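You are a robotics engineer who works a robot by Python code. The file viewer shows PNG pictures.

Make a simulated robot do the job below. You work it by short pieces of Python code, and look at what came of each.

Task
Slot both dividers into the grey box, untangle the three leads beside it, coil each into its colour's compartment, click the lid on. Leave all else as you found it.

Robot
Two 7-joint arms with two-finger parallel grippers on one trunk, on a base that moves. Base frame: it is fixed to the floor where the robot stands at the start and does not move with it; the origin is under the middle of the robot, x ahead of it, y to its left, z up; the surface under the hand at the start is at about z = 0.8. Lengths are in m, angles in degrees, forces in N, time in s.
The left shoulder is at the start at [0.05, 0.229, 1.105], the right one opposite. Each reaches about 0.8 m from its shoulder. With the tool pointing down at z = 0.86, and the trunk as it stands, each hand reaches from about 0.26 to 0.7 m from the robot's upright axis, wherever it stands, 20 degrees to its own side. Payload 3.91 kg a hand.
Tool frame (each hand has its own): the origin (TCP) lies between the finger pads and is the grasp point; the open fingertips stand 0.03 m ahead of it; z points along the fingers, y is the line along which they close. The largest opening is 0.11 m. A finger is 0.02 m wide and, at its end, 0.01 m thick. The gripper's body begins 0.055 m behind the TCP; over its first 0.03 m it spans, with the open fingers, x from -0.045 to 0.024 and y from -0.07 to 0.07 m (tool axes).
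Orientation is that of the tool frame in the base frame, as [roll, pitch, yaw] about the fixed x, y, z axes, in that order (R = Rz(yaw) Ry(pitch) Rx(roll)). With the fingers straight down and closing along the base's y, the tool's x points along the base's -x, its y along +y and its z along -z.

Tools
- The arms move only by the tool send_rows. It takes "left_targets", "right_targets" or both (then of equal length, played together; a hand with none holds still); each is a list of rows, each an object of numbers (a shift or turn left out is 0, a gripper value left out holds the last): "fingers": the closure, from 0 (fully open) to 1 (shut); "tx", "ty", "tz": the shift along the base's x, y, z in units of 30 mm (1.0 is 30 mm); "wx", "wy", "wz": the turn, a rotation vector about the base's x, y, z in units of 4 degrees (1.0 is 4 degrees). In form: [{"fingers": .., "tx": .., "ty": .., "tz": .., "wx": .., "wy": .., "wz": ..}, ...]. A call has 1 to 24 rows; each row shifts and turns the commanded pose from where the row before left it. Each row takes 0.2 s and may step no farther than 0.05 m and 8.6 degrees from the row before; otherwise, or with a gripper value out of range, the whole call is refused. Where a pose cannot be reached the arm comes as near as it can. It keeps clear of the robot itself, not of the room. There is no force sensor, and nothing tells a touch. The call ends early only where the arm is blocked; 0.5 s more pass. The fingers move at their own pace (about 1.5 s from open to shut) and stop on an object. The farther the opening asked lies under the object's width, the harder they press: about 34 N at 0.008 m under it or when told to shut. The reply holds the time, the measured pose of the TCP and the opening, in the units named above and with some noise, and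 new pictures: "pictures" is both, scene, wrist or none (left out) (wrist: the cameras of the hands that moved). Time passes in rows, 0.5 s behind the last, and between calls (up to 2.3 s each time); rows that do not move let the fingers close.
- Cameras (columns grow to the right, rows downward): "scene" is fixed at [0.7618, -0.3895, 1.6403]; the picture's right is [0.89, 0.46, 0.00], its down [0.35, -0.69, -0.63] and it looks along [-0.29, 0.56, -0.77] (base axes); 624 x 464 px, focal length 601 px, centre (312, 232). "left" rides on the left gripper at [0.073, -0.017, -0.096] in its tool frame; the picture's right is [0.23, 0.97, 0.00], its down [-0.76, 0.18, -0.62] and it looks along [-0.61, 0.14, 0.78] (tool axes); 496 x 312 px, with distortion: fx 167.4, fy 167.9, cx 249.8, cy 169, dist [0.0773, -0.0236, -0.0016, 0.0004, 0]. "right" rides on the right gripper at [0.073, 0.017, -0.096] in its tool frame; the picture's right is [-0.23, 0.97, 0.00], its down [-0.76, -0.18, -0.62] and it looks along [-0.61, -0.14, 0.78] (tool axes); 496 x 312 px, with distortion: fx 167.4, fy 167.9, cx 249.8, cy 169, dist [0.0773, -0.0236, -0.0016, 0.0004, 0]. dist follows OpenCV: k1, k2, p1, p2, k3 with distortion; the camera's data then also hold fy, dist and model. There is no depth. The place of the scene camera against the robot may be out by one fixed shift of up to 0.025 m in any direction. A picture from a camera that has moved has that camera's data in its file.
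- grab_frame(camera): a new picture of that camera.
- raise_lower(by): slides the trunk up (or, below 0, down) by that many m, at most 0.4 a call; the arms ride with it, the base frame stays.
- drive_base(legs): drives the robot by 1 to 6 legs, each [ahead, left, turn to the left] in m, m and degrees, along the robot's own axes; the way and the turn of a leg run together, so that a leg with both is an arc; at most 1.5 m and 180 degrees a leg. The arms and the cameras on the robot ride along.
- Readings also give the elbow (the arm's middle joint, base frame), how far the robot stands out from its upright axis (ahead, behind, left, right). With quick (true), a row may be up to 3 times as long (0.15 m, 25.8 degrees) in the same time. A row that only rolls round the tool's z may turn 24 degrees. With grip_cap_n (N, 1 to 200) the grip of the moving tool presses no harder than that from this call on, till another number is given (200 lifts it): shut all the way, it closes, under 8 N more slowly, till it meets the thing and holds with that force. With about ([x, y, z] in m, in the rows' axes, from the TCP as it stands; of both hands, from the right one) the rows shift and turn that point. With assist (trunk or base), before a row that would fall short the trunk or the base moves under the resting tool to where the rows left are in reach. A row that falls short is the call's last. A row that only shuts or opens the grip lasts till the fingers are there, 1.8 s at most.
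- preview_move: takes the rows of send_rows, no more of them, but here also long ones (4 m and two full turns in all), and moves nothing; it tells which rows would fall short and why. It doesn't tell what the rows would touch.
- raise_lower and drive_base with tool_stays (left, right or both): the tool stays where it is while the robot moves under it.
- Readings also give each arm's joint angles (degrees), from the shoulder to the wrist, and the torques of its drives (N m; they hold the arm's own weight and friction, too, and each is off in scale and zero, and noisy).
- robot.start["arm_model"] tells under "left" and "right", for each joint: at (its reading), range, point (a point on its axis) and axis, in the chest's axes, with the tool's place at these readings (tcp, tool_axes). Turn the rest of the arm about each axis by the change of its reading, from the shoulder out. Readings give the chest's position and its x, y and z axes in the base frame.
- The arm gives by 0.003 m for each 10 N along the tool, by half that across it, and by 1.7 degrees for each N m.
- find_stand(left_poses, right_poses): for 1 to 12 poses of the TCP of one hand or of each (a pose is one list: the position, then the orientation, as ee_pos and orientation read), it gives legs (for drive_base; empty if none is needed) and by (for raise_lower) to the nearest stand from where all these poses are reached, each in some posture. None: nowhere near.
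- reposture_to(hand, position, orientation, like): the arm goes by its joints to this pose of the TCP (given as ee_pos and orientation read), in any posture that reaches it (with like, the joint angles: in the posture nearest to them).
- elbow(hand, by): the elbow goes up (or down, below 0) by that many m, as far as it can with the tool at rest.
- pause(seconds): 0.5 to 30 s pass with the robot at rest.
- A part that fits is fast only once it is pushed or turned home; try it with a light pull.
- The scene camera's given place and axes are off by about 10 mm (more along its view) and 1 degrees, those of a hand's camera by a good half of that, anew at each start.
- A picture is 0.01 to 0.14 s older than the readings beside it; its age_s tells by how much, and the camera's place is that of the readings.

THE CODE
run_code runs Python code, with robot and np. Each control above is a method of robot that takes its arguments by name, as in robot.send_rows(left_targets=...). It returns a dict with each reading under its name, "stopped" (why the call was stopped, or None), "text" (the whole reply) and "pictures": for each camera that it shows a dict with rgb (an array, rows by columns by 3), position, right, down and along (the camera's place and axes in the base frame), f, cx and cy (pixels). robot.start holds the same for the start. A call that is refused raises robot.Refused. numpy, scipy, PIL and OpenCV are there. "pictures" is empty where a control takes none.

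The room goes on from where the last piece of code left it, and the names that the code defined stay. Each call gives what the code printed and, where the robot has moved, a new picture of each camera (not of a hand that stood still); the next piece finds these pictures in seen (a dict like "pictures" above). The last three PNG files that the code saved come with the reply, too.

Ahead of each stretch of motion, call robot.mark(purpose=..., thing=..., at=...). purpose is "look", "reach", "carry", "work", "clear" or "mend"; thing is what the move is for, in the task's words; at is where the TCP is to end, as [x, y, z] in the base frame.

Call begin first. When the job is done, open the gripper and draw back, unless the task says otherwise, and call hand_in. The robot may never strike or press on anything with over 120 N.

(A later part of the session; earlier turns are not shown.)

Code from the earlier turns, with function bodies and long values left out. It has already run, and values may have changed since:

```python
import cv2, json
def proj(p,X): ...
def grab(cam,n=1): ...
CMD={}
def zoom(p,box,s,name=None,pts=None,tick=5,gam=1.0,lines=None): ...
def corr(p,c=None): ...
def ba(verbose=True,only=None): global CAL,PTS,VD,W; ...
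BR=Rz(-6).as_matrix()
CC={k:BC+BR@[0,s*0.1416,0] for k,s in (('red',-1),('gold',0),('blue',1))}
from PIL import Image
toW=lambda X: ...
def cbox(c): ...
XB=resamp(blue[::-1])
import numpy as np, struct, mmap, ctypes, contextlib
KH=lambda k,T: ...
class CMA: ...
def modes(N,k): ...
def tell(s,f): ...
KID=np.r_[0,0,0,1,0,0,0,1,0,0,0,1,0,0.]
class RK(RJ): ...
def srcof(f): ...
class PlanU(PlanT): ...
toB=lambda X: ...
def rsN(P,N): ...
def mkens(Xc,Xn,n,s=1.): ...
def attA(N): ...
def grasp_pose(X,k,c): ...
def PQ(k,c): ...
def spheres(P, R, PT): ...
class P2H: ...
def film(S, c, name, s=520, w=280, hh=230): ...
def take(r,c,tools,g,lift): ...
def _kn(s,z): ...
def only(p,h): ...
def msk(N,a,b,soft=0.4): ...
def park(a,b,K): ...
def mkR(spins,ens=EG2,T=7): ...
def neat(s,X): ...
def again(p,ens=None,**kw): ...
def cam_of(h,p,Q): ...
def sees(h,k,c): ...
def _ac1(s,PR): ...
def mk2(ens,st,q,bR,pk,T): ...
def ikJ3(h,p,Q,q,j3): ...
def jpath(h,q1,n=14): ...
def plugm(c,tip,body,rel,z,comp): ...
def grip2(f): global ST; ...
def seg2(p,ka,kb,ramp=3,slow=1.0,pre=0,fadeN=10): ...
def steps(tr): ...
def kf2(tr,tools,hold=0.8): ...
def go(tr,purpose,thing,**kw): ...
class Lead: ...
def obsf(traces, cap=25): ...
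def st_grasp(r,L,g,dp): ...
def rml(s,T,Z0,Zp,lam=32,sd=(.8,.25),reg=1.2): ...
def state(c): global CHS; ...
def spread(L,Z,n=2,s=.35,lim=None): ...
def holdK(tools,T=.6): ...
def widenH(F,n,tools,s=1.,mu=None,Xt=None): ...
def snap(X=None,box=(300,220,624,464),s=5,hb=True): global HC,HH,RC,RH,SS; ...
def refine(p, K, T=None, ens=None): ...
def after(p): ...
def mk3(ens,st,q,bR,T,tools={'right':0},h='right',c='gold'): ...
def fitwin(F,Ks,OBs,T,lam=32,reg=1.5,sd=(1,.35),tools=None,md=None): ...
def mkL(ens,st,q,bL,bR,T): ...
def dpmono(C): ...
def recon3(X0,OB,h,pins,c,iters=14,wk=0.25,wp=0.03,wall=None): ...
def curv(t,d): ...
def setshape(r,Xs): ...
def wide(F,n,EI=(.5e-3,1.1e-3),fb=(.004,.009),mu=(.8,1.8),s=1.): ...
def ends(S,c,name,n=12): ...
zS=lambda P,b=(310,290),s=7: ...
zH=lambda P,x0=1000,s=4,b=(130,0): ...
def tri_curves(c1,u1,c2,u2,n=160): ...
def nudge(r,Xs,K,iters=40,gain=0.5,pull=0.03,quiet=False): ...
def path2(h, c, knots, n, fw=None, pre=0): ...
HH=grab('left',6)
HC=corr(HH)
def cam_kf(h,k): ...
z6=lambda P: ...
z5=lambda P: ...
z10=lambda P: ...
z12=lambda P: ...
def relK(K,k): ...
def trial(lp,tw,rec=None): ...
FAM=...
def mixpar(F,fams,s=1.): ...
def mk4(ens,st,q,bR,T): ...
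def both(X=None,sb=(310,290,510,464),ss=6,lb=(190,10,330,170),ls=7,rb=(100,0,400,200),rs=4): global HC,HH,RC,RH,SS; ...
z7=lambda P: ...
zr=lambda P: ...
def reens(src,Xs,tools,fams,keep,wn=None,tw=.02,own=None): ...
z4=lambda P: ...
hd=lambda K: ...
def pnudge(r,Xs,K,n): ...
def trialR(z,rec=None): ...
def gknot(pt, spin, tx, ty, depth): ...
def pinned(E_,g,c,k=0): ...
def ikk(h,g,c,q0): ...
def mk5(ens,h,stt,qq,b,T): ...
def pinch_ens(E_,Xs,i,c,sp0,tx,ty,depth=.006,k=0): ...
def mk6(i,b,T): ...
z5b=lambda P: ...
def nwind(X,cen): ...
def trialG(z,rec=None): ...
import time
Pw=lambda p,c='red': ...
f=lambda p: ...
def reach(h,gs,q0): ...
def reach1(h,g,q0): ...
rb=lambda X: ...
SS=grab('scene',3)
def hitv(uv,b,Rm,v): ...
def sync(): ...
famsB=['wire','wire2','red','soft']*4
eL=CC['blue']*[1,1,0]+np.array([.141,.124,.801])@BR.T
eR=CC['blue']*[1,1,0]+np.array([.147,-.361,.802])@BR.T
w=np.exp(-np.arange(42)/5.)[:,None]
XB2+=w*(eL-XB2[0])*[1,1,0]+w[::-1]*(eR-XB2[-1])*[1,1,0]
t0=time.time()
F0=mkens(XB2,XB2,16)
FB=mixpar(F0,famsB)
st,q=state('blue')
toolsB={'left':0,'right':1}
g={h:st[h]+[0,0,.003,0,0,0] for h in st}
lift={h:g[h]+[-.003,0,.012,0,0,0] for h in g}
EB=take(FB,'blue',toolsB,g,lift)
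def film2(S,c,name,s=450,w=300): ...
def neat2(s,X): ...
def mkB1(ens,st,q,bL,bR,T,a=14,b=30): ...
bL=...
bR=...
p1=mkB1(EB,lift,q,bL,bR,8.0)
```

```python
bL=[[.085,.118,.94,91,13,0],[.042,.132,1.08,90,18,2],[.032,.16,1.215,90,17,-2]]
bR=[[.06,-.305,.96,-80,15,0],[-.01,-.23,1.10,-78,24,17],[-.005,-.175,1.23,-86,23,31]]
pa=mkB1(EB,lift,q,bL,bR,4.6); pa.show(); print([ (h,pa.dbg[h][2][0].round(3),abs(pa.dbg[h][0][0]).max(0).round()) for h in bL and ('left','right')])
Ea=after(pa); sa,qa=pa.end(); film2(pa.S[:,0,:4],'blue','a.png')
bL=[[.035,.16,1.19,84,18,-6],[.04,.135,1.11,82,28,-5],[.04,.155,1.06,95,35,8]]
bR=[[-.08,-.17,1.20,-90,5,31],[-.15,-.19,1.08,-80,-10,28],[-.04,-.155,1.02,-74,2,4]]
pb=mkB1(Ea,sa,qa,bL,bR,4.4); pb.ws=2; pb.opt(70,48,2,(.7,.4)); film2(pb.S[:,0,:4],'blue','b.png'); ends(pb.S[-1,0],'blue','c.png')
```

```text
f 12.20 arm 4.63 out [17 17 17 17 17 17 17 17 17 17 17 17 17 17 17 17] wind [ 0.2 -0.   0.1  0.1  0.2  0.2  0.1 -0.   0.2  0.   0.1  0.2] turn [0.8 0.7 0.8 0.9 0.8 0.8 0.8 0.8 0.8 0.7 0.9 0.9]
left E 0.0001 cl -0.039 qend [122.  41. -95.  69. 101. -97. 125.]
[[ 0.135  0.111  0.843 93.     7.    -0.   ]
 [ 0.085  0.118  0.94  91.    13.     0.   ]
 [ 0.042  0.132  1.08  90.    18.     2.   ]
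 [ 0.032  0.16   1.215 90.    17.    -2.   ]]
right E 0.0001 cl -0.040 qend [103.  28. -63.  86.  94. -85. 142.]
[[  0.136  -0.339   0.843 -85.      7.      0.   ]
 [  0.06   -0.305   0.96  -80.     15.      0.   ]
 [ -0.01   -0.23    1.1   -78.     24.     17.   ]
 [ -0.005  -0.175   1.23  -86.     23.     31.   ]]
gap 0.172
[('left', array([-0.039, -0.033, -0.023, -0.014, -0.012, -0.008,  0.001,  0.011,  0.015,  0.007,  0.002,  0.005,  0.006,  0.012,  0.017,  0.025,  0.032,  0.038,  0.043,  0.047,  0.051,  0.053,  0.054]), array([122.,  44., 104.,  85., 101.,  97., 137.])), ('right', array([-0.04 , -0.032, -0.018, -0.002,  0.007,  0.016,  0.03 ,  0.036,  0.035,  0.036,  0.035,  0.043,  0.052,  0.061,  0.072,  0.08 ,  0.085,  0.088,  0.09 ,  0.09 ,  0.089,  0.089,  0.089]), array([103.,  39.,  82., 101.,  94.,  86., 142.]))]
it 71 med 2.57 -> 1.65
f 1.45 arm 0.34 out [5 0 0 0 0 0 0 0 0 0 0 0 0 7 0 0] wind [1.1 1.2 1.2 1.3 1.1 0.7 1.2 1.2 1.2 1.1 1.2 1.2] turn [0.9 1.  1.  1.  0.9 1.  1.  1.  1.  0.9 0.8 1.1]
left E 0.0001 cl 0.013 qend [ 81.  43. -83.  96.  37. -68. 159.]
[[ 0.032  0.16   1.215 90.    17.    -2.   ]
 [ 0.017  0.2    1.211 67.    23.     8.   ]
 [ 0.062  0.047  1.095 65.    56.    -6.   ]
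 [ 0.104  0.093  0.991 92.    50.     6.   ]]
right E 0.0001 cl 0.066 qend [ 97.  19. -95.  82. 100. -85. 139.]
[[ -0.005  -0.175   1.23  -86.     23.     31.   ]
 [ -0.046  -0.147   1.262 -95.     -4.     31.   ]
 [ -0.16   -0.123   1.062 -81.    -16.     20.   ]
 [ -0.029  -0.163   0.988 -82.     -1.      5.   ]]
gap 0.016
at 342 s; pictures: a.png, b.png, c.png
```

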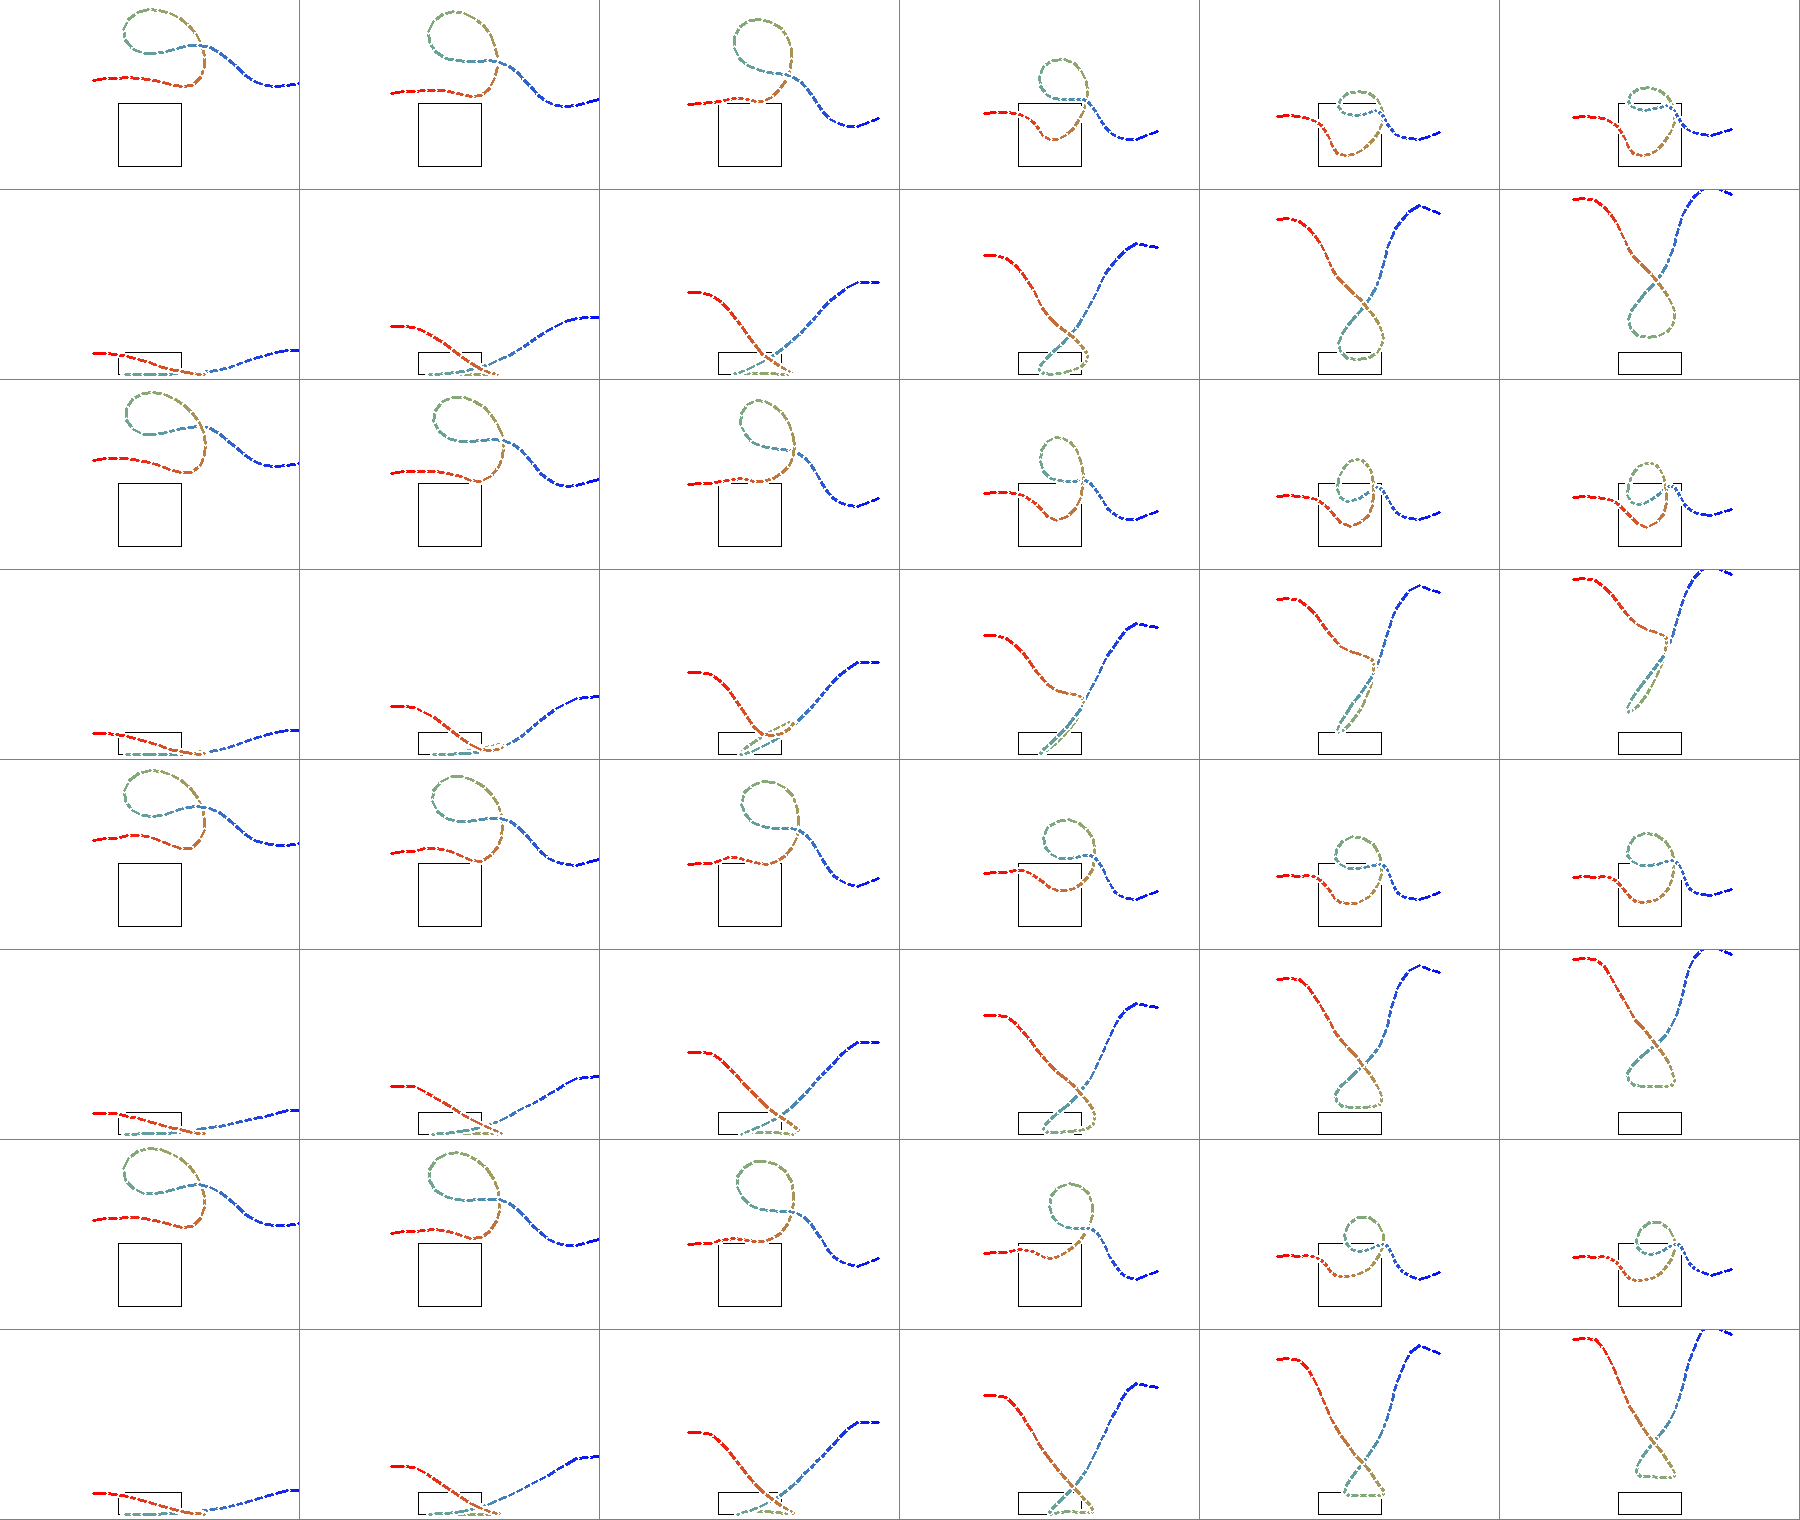

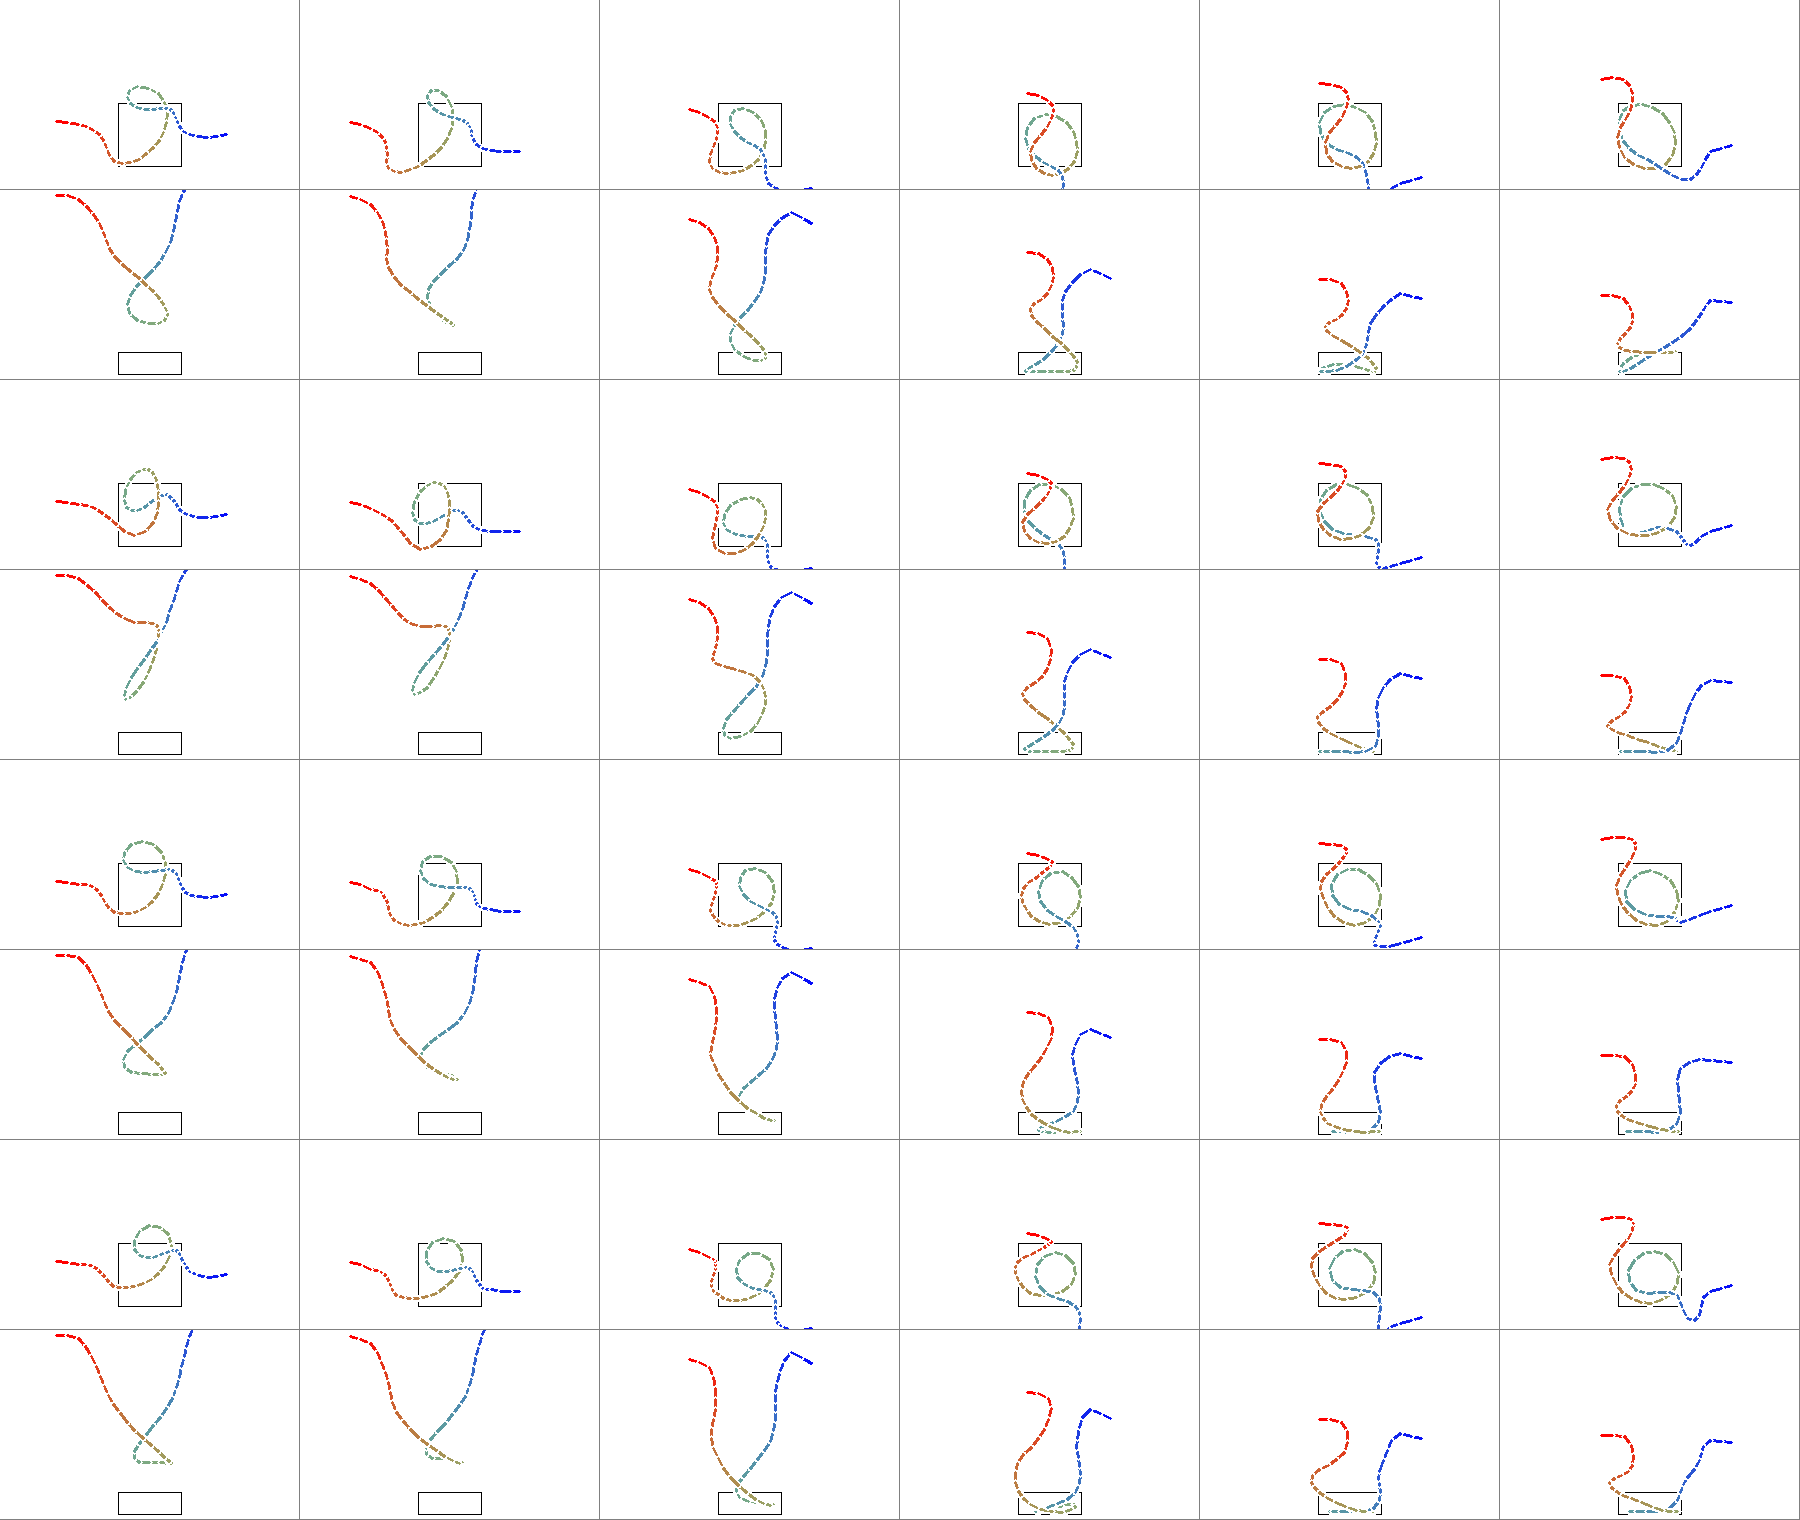

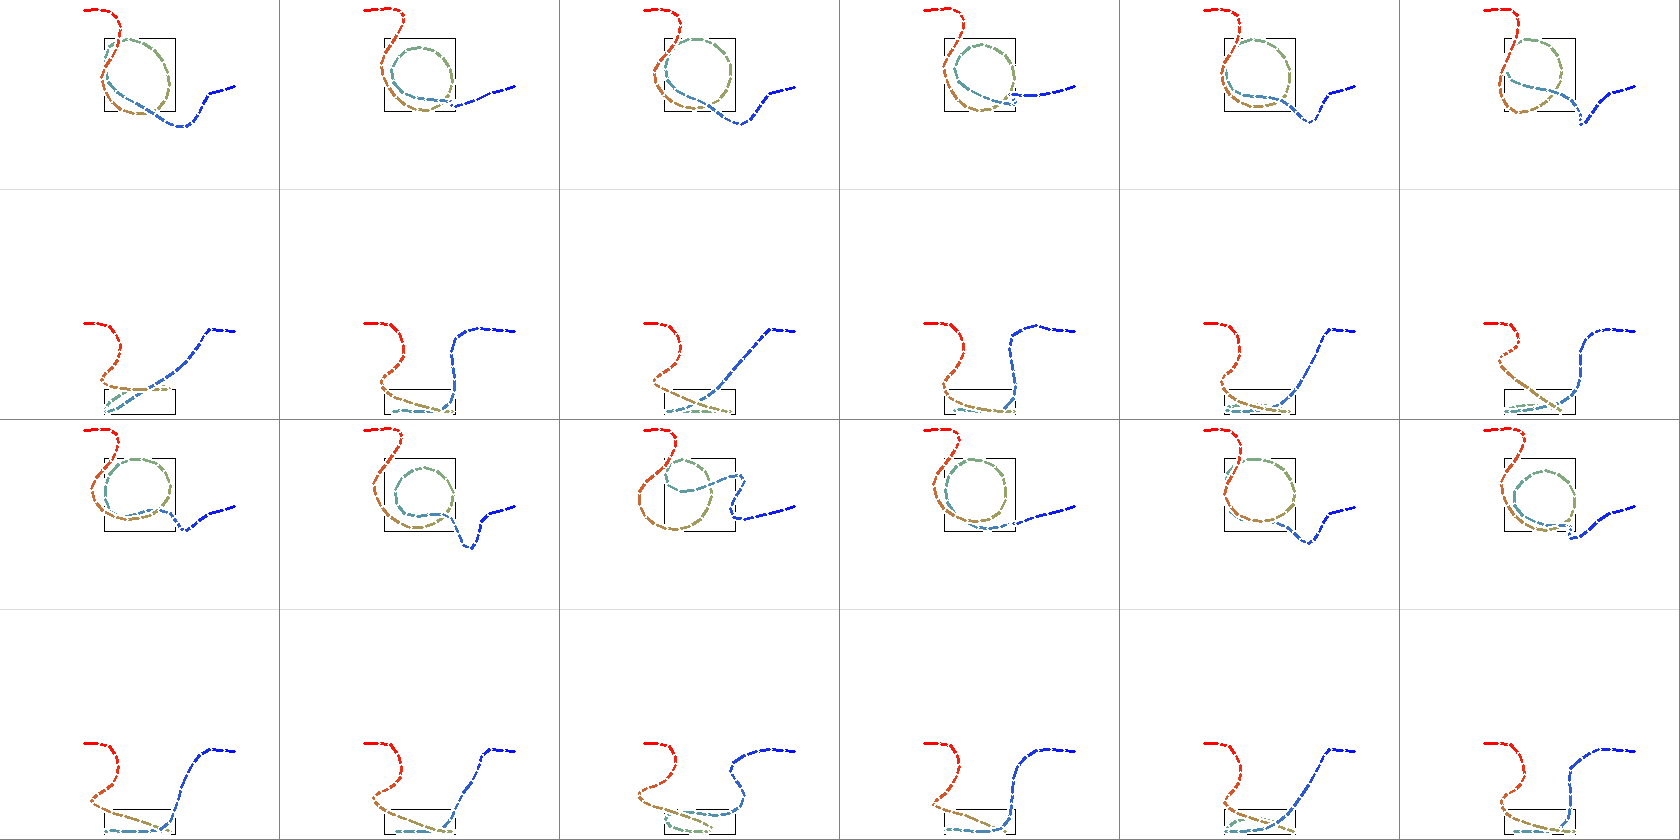

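```python
bL=[[.082,.118,.94,91,14,0],[.038,.132,1.075,90,19,2],[.028,.16,1.205,90,18,0]]
bR=[[.06,-.305,.955,-80,15,0],[-.008,-.232,1.09,-79,24,6],[-.005,-.178,1.21,-86,25,13]]
pa=mkB1(EB,lift,q,bL,bR,4.6); pa.show(); print([ (h,pa.dbg[h][2][0].round(3)[5:14],abs(pa.dbg[h][0][0]).max(0).round()) for h in ('left','right')]); print(pa.S[-1,0,:,:,2].min(-1).round(3))
trA=seg2(pa,0,pa.n); 
if pa.dbg['right'][1].max()<.002 and go(trA,'carry','blue lead'):
    robot.pause(seconds=0.8)
    Ea=after(pa)
    both(toW(Ea.X[:0]) if False else Ea.X[:4],sb=(380,130,624,464),ss=3,lb=(100,0,400,200),ls=3,rb=(100,0,400,200),rs=3)
    Image.fromarray(np.hstack([zoom(SS,(380,130,624,464),3,gam=.8),zoom(SS,(380,130,624,464),3,gam=.8,lines=[proj(W['S'],toW(x)) for x in Ea.X[:4]])])).save('a.png')
```

```text
f 12.02 arm 4.54 out [17 17 17 17 17 17 17 17 17 17 17 17 16 17 17 17] wind [ 0.2 -0.   0.1  0.1  0.2  0.2  0.1 -0.   0.2  0.   0.1  0.1] turn [0.8 0.7 0.8 0.9 0.8 0.8 0.8 0.8 0.8 0.8 0.9 0.9]
left E 0.0001 cl -0.039 qend [122.  42. -95.  74.  99. -97. 127.]
[[ 0.135  0.111  0.843 93.     7.    -0.   ]
 [ 0.082  0.118  0.94  91.    14.     0.   ]
 [ 0.038  0.132  1.075 90.    19.     2.   ]
 [ 0.028  0.16   1.205 90.    18.     0.   ]]
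right E 0.0001 cl -0.040 qend [109.  24. -72.  85.  89. -93. 143.]
[[  0.136  -0.339   0.843 -85.      7.      0.   ]
 [  0.06   -0.305   0.955 -80.     15.      0.   ]
 [ -0.008  -0.232   1.09  -79.     24.      6.   ]
 [ -0.005  -0.178   1.21  -86.     25.     13.   ]]
gap 0.135
[('left', array([-0.003,  0.006,  0.017,  0.021,  0.01 ,  0.007,  0.01 ,  0.011,  0.017]), array([122.,  45., 105.,  87.,  99.,  97., 139.])), ('right', array([0.018, 0.031, 0.04 , 0.037, 0.035, 0.035, 0.041, 0.051, 0.06 ]), array([109.,  36.,  81., 100.,  89.,  94., 143.]))]
[0.854 0.868 0.878 0.856 0.854 0.886 0.887 0.847 0.859 0.865 0.844 0.856 0.85  0.875 0.887 0.842]
23 rows: every row is in reach
{'left': (np.float64(0.022), np.float64(1.1), 23), 'right': (np.float64(0.026), np.float64(1.8), 23)}
t 347.4 stopped None
left [0.7873, 0.2549, 1.2063] [-161.9, -1.7, -90.3] open 0.0084 err mm [ 1.2 -2.1  1.3] deg [ 0.2 -0.2 -0. ]
   J [127.3, 41.1, -104.2, 73.5, 103.8, -92.9, 127.0] T [13.63, -2.81, 5.71, -2.38, -0.2, 0.22, 0.02] elb [0.4977, 0.4223, 1.2879]
right [0.7186, -0.0755, 1.2125] [153.0, -8.2, 95.9] open 0.0151 err mm [0.7 0.2 2.5] deg [ 0.   0.1 -0.1]
   J [105.5, 22.2, -66.5, 84.4, 85.1, -97.6, 142.6] T [12.05, -0.76, 7.89, -2.72, -0.63, 0.72, 0.02] elb [0.4978, -0.328, 1.2253]
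at 348 s; pictures: scene, right, left, b.png, c.png, a.png
```

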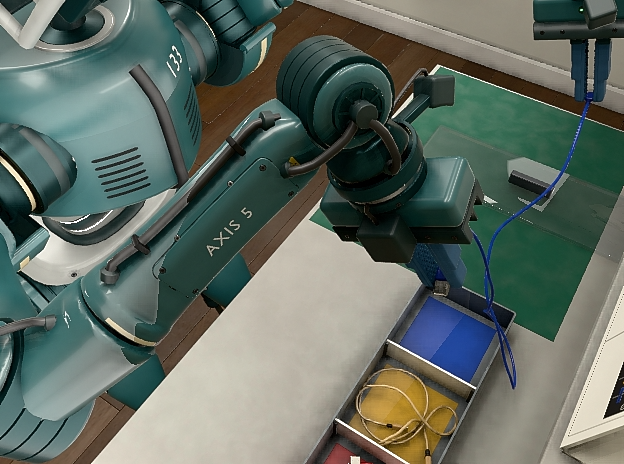

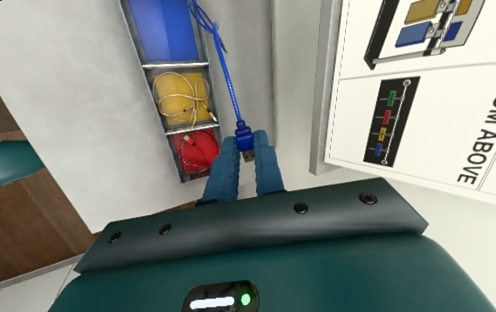

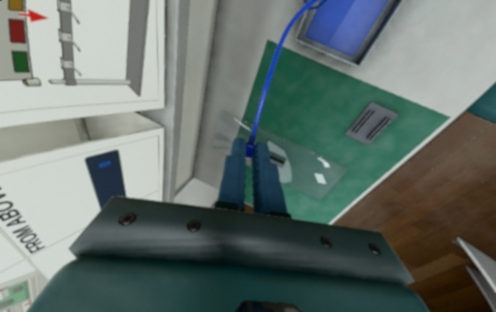

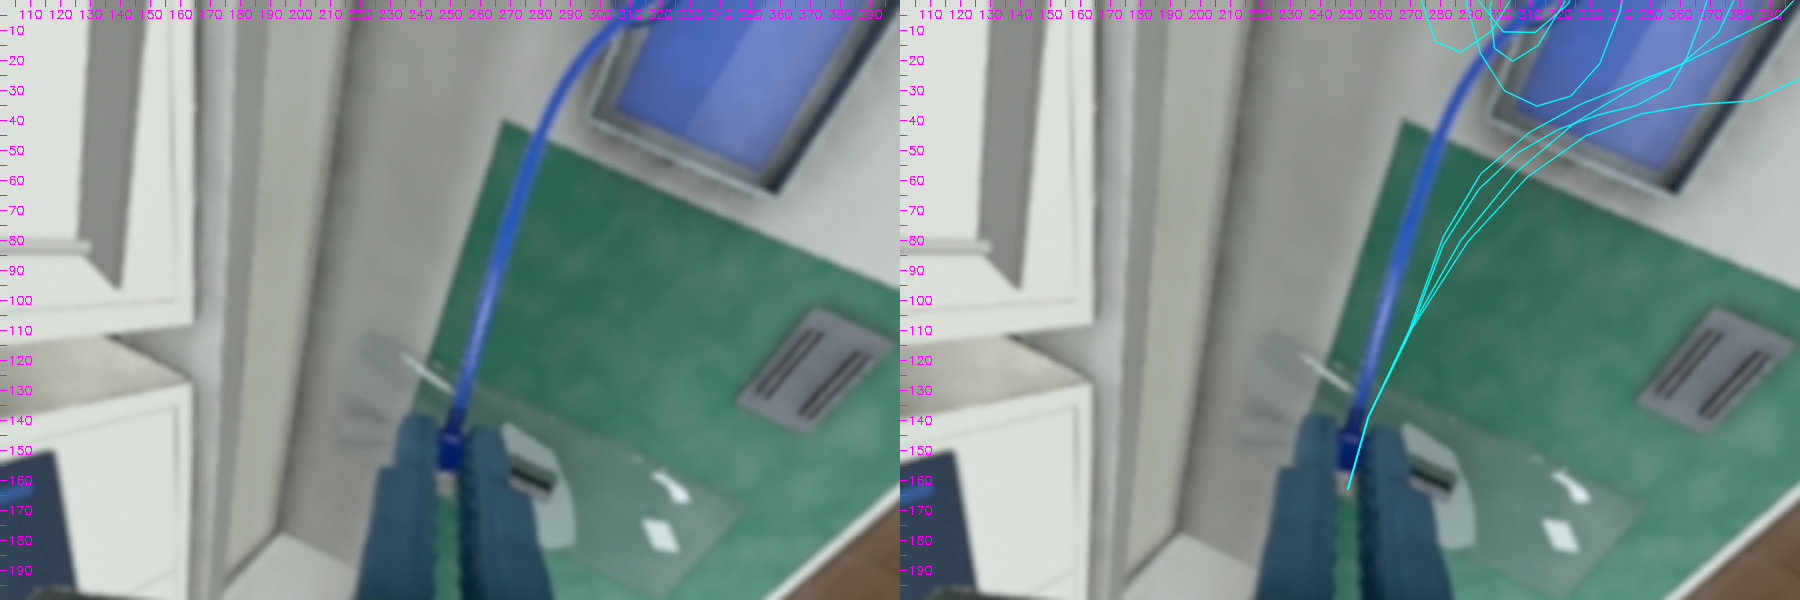

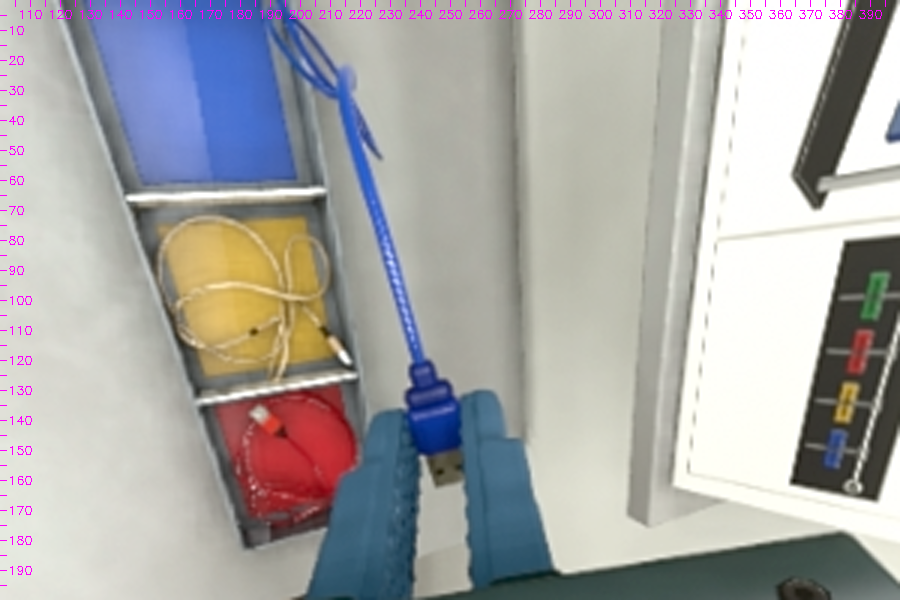

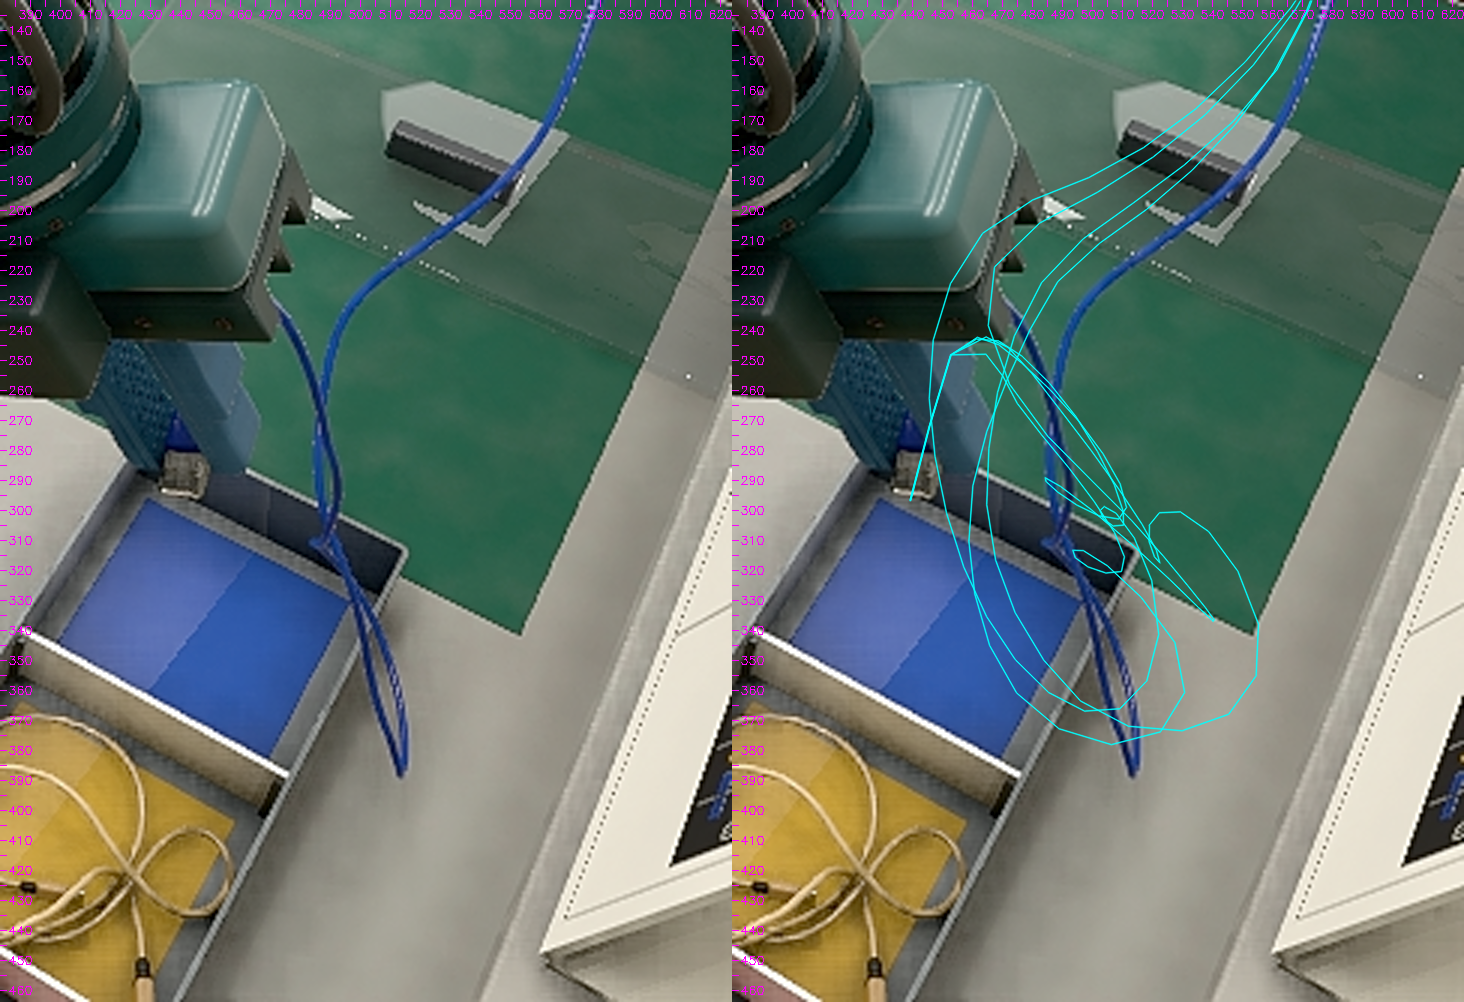

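```python
SS=grab('scene',6); RH=grab('right',6); RC=corr(RH)
Image.fromarray(zoom(SS,(460,220,540,400),7,gam=.7)).save('a.png')
Image.fromarray(zoom(RH,(175,0,250,75),13,gam=.7)).save('b.png')
Image.fromarray(zoom(HH,(270,0,350,50),12,gam=.6)).save('c.png')
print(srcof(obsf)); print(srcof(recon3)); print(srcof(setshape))
```

```text
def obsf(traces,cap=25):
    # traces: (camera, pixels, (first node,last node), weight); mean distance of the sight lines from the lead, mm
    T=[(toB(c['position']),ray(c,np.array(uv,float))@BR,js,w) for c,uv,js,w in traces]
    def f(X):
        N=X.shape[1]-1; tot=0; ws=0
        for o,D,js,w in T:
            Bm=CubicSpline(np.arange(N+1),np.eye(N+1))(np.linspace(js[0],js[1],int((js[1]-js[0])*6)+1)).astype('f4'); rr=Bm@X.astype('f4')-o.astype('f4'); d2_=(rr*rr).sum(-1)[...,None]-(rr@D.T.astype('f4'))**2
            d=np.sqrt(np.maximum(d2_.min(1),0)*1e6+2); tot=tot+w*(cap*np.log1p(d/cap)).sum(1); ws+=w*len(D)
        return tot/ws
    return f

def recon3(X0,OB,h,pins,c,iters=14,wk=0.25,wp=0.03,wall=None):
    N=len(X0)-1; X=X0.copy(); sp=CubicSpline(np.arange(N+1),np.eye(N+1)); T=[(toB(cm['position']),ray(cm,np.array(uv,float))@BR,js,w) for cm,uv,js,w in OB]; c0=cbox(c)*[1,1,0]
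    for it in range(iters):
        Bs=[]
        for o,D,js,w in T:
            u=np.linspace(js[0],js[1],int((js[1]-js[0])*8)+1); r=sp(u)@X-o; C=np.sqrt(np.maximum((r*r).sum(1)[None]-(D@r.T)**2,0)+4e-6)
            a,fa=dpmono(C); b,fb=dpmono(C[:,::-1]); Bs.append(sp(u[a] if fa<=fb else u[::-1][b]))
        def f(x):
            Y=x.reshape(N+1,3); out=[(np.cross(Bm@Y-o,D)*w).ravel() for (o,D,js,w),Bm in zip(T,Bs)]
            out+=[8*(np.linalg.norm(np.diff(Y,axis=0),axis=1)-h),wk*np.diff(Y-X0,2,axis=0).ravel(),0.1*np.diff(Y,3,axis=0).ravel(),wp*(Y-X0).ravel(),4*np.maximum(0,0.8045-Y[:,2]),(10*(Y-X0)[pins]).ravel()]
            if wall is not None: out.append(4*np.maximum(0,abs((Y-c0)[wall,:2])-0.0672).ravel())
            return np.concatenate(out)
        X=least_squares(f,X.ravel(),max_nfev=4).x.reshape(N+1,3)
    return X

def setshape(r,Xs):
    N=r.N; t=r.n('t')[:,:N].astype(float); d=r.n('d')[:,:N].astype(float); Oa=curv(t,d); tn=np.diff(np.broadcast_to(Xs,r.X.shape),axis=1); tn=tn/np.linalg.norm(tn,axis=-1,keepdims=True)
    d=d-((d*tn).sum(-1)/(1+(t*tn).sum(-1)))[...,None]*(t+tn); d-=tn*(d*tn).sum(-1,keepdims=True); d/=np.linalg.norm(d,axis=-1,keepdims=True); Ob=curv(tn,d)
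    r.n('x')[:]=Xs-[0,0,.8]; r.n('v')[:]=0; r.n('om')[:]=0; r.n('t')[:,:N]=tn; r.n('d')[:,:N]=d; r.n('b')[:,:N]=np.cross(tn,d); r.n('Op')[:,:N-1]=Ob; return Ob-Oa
at 348 s; pictures: a.png, b.png, c.png
```

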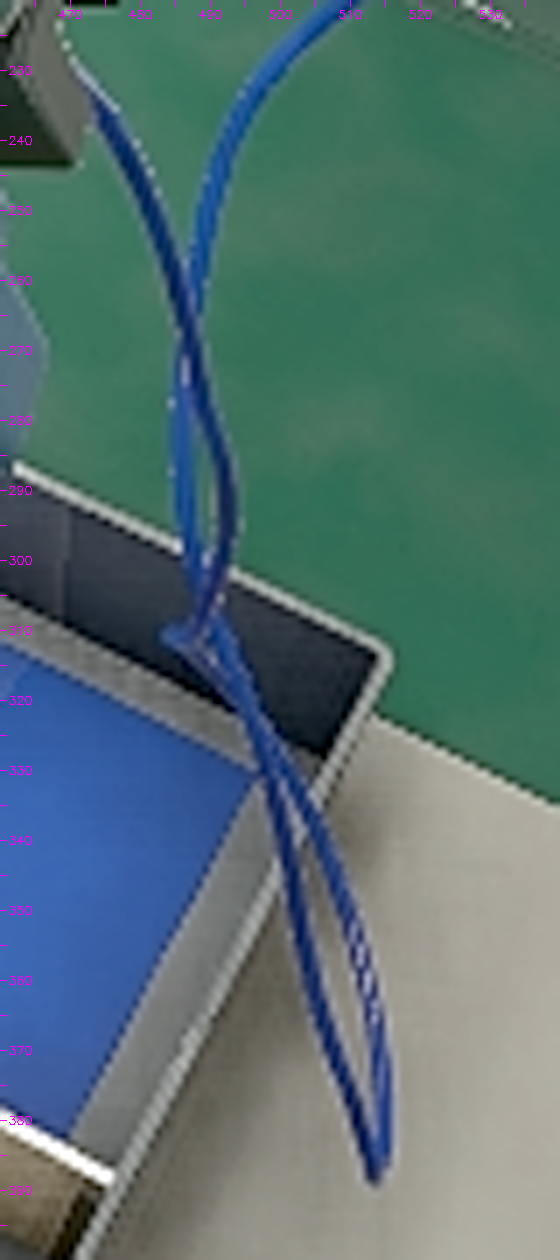

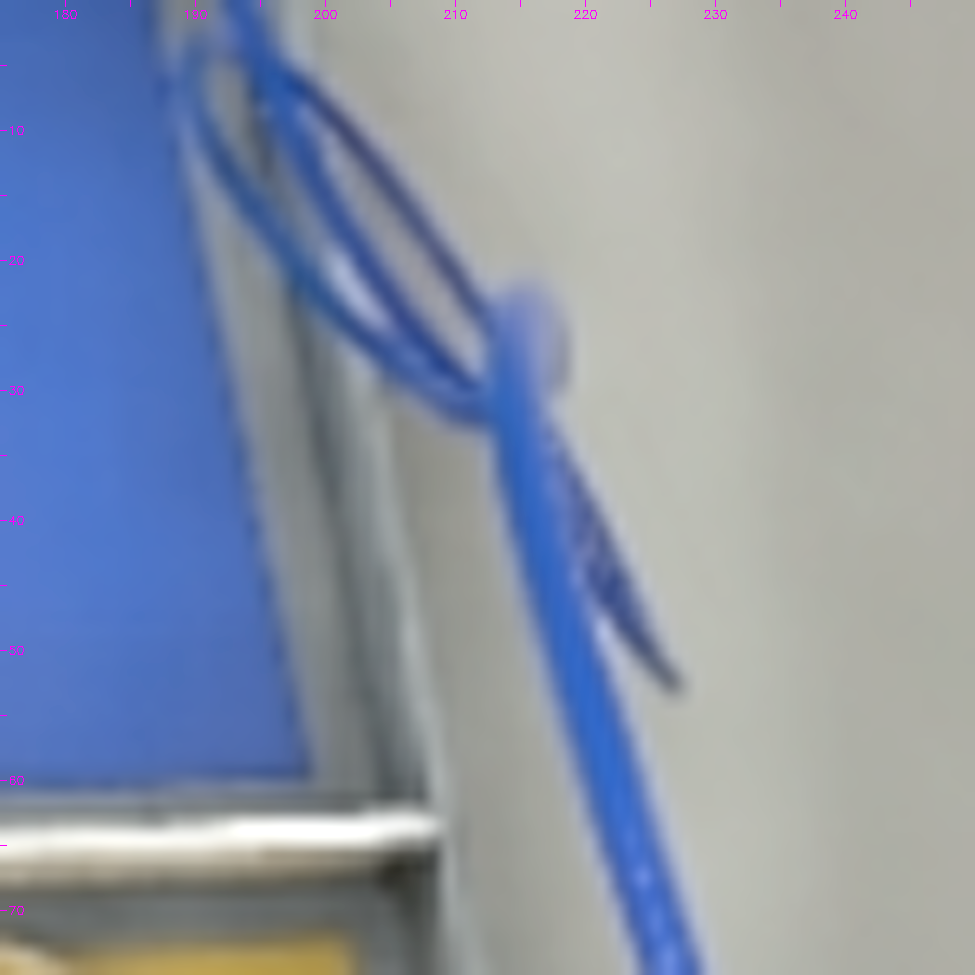

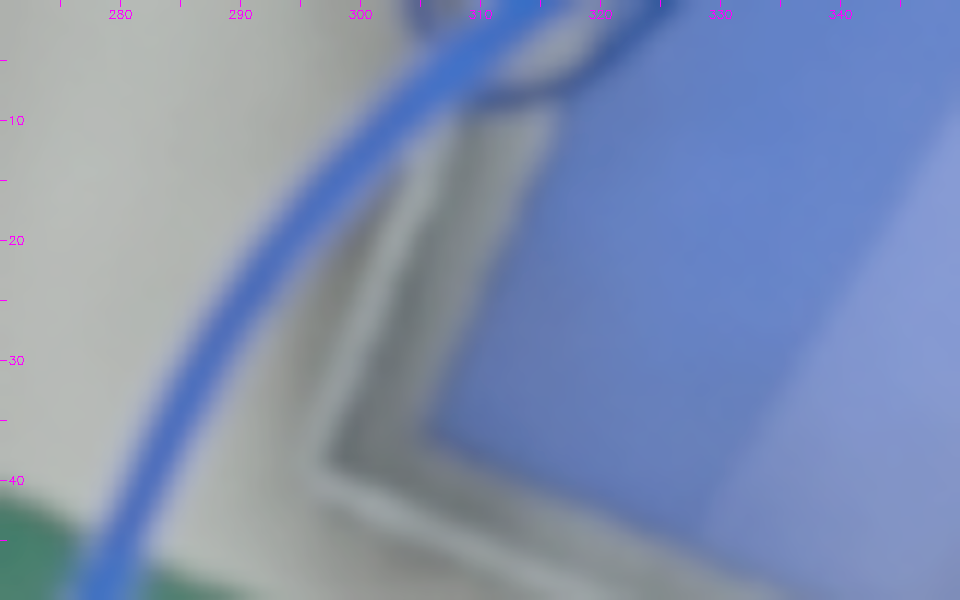

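```python
z7=lambda P:zS(P,(460,220),7); z13=lambda P:zS(P,(175,0),13)
sL=[(588,102),(583,118)]+zS([(594,5),(575,70),(550,130),(510,180),(450,225),(390,265)],(380,130),3)+z7([(265,80),(215,180),(195,290),(183,400),(183,490),(205,590)])
sM=z7([(240,680),(275,770),(320,840),(360,950),(382,1060),(382,1150),(374,1180),(335,1060),(305,950),(280,830),(250,730),(210,670),(170,636)])
sR=z7([(200,635),(225,560),(225,490),(205,400),(175,280),(135,175),(95,100)])
rR=[(240,118),(233,96)]+z13([(672,970),(610,750),(550,550),(520,400),(522,300),(552,370),(480,415),(390,360),(290,260),(205,130),(190,70)])
rM=z13([(290,80),(390,190),(480,310),(570,470),(640,620),(680,688),(600,570)]); rL=z13([(400,330),(320,200),(270,90),(235,0)])
lL=[(252,135),(262,95),(272,65),(279,47),(284,35),(291,23),(302,10),(312,2)]; lM=[(304,1),(309,8),(316,7.5),(325,1)]
OB1=[(W['S'],sL,(0,17),1),(W['S'],sM,(11,29),1),(W['S'],sR,(24,39),1),(RC,rR,(23,40),.8),(RC,rM,(14,26),1),(RC,rL,(5,18),.8),(HC,lL,(0,12),.8),(HC,lM,(18,30),1)]
fo=obsf(OB1); print(fo(Ea.X).round(1))
KA=kf2(trA,toolsB,1.0)
LO=np.log([.15e-3,.002,.001,.1e-3,.002,.2,.5]); HI=np.log([3e-3,.03,.0105,2e-3,.04,.8,1.1]); NM=6
def genB(Z):
    n=len(Z); U=1/(1+np.exp(-1.5*Z[:,:8])); m=np.exp(LO+(HI-LO)*U[:,:7])
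    par=np.c_[m[:,:5],np.ones(n),np.full(n,200.),m[:,5],m[:,6],np.ones(n),np.full(n,8.),np.ones(n),np.ones(n)]
    r=RK(toB(XB2),par); Om=r.n('Oi').copy(); r.n('Oi')[:]=Om*(1.4*U[:,7])[:,None,None]
    r.n('Oi')[:,:r.N-1,0]+=0.04*Z[:,8:8+NM]@modes(r.N,NM); r.n('Oi')[:,:r.N-1,1]+=0.02*Z[:,8+NM:8+2*NM]@modes(r.N,NM)
    r.n('off')[:,-2:]=0.2
    Zz=r.n('O0')-r.n('Oi'); KS=r.g('KS')[:,None,None]; Ee=-Zz*KS/(1-KS); my=r.g('MY')[:,None,None]; Ee=np.clip(Ee,-my,my); Ee[...,2]=0; r.n('O0')[:]-=Ee
    r.run(KH(KID,.5)); d0=np.linalg.norm(r.X-toB(XB2),axis=-1).mean(1)*1e3
    r=take(r,'blue',toolsB,g,lift); r.run(*KA); r.d0=d0; return r
print(FB.par[0])
es=CMA(np.zeros(8+2*NM),1,64); t0=time.time(); POOL=[]
while time.time()-t0<75:
    Z=es.ask(); r=genB(Z); f=np.nan_to_num(fo(r.X)+.25*r.d0+.02*(Z**2).sum(1),nan=99); tell(es,f); POOL+=list(zip(f,Z))
    if es.it%6==1: print(es.it,np.median(f).round(2),f.min().round(2),(r.par[f.argmin(),[0,1,2,3,4,7,8]]*1e3).round(2))
POOL.sort(key=lambda a:a[0]); Zb=np.array([z for f,z in POOL[:8]]); r=genB(Zb); print(fo(r.X).round(1),r.d0.round(1)); print((r.par[:,[0,1,2,3,4,7,8]]*1e3).round(2),(1.4/(1+np.exp(-1.5*Zb[:,7]))).round(2))
def ov(X,sb=(430,90,624,420),ss=3,lb=(230,0,380,150),rb=(160,0,280,130),ls=5,rs=6):
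    L=lambda c:[proj(c,toW(x)) for x in X]
    Image.fromarray(np.hstack([zoom(SS,sb,ss,gam=.8),zoom(SS,sb,ss,gam=.8,lines=L(W['S']))])).save('a.png')
    a=zoom(HH,lb,ls,gam=.8,lines=L(HC)); b=zoom(RH,rb,rs,gam=.8,lines=L(RC)); H=max(len(a),len(b)); pad=lambda im:np.pad(im,((0,H-len(im)),(0,0),(0,0)))
    Image.fromarray(np.hstack([pad(a),pad(b)])).save('b.png')
ov(r.X[:3]); film2(r.X[:6,None],'blue','c.png')
```

```text
[13.7 14.4 12.6 10.3 13.3 13.6 12.2  7.4 13.8 14.3 10.3 11.4 11.2 12.9 11.3  8.5]
[  0.      0.016   0.002   0.001   0.05    1.    200.      0.345   1.1     0.728   8.14    1.78    0.638]
1 11.21 6.02 [   0.75    9.85    1.7     0.23    5.56  303.86 1002.75]
7 10.07 6.44 [  1.53   5.82   4.76   0.2   32.99 342.71 979.08]
13 9.51 5.58 [   0.89    3.38    1.64    1.59    5.2   213.33 1030.07]
19 10.85 5.85 [  1.05   3.63   1.42   0.27   4.04 312.3  776.93]
25 9.74 5.69 [   1.04    2.84    1.08    0.71    4.49  204.11 1033.61]
31 8.87 6.01 [  0.72   3.     1.08   0.65   5.6  205.36 653.4 ]
37 9.57 6.25 [  1.     8.32   4.16   0.42   3.16 292.11 964.18]
43 9.58 5.62 [  0.86   7.12   1.09   0.89   5.4  214.3  982.33]
49 9.11 5.94 [  0.81   3.45   1.34   0.38  32.77 243.49 811.99]
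55 9.79 5.52 [  0.88   4.42   1.06   1.15  17.22 317.64 732.62]
61 8.43 5.15 [  0.92   3.78   1.18   0.26  22.84 295.44 532.16]
67 9.27 5.4 [  0.7    8.58   1.05   0.15  17.55 680.77 907.68]
73 9.23 5.06 [  0.87   3.27   1.31   0.18  22.87 583.43 870.52]
79 8.82 5.25 [  0.96   3.98   1.12   0.17  12.17 772.74 952.33]
85 7.73 5.13 [  0.92   2.93   1.09   0.29  33.41 384.9  935.78]
91 10.51 5.4 [  1.18   3.56   1.74   0.12  27.71 642.89 761.12]
[3.7 3.4 3.9 4.1 4.1 4.  4.2 4.2] [2.1 2.7 2.1 1.8 1.6 2.6 1.7 1.6]
[[   0.87    5.37    1.02    0.18   27.49  526.31  817.8 ]
 [   1.29    2.65    1.04    0.17   24.85  571.63 1029.32]
 [   1.21    2.64    1.13    0.42   31.18  581.33  798.07]
 [   0.82    5.37    1.43    0.58    5.02  317.08  923.49]
 [   1.06    2.62    1.16    0.29   28.62  338.53  996.36]
 [   1.33    3.32    1.05    0.16   27.3   402.77  863.56]
 [   0.87    3.27    1.31    0.18   22.87  583.43  870.52]
 [   0.97    3.24    1.18    0.25   35.29  522.59  909.08]] [0.67 0.88 0.78 0.59 0.88 0.74 0.7  0.83]
at 348 s; pictures: a.png, b.png, c.png
```

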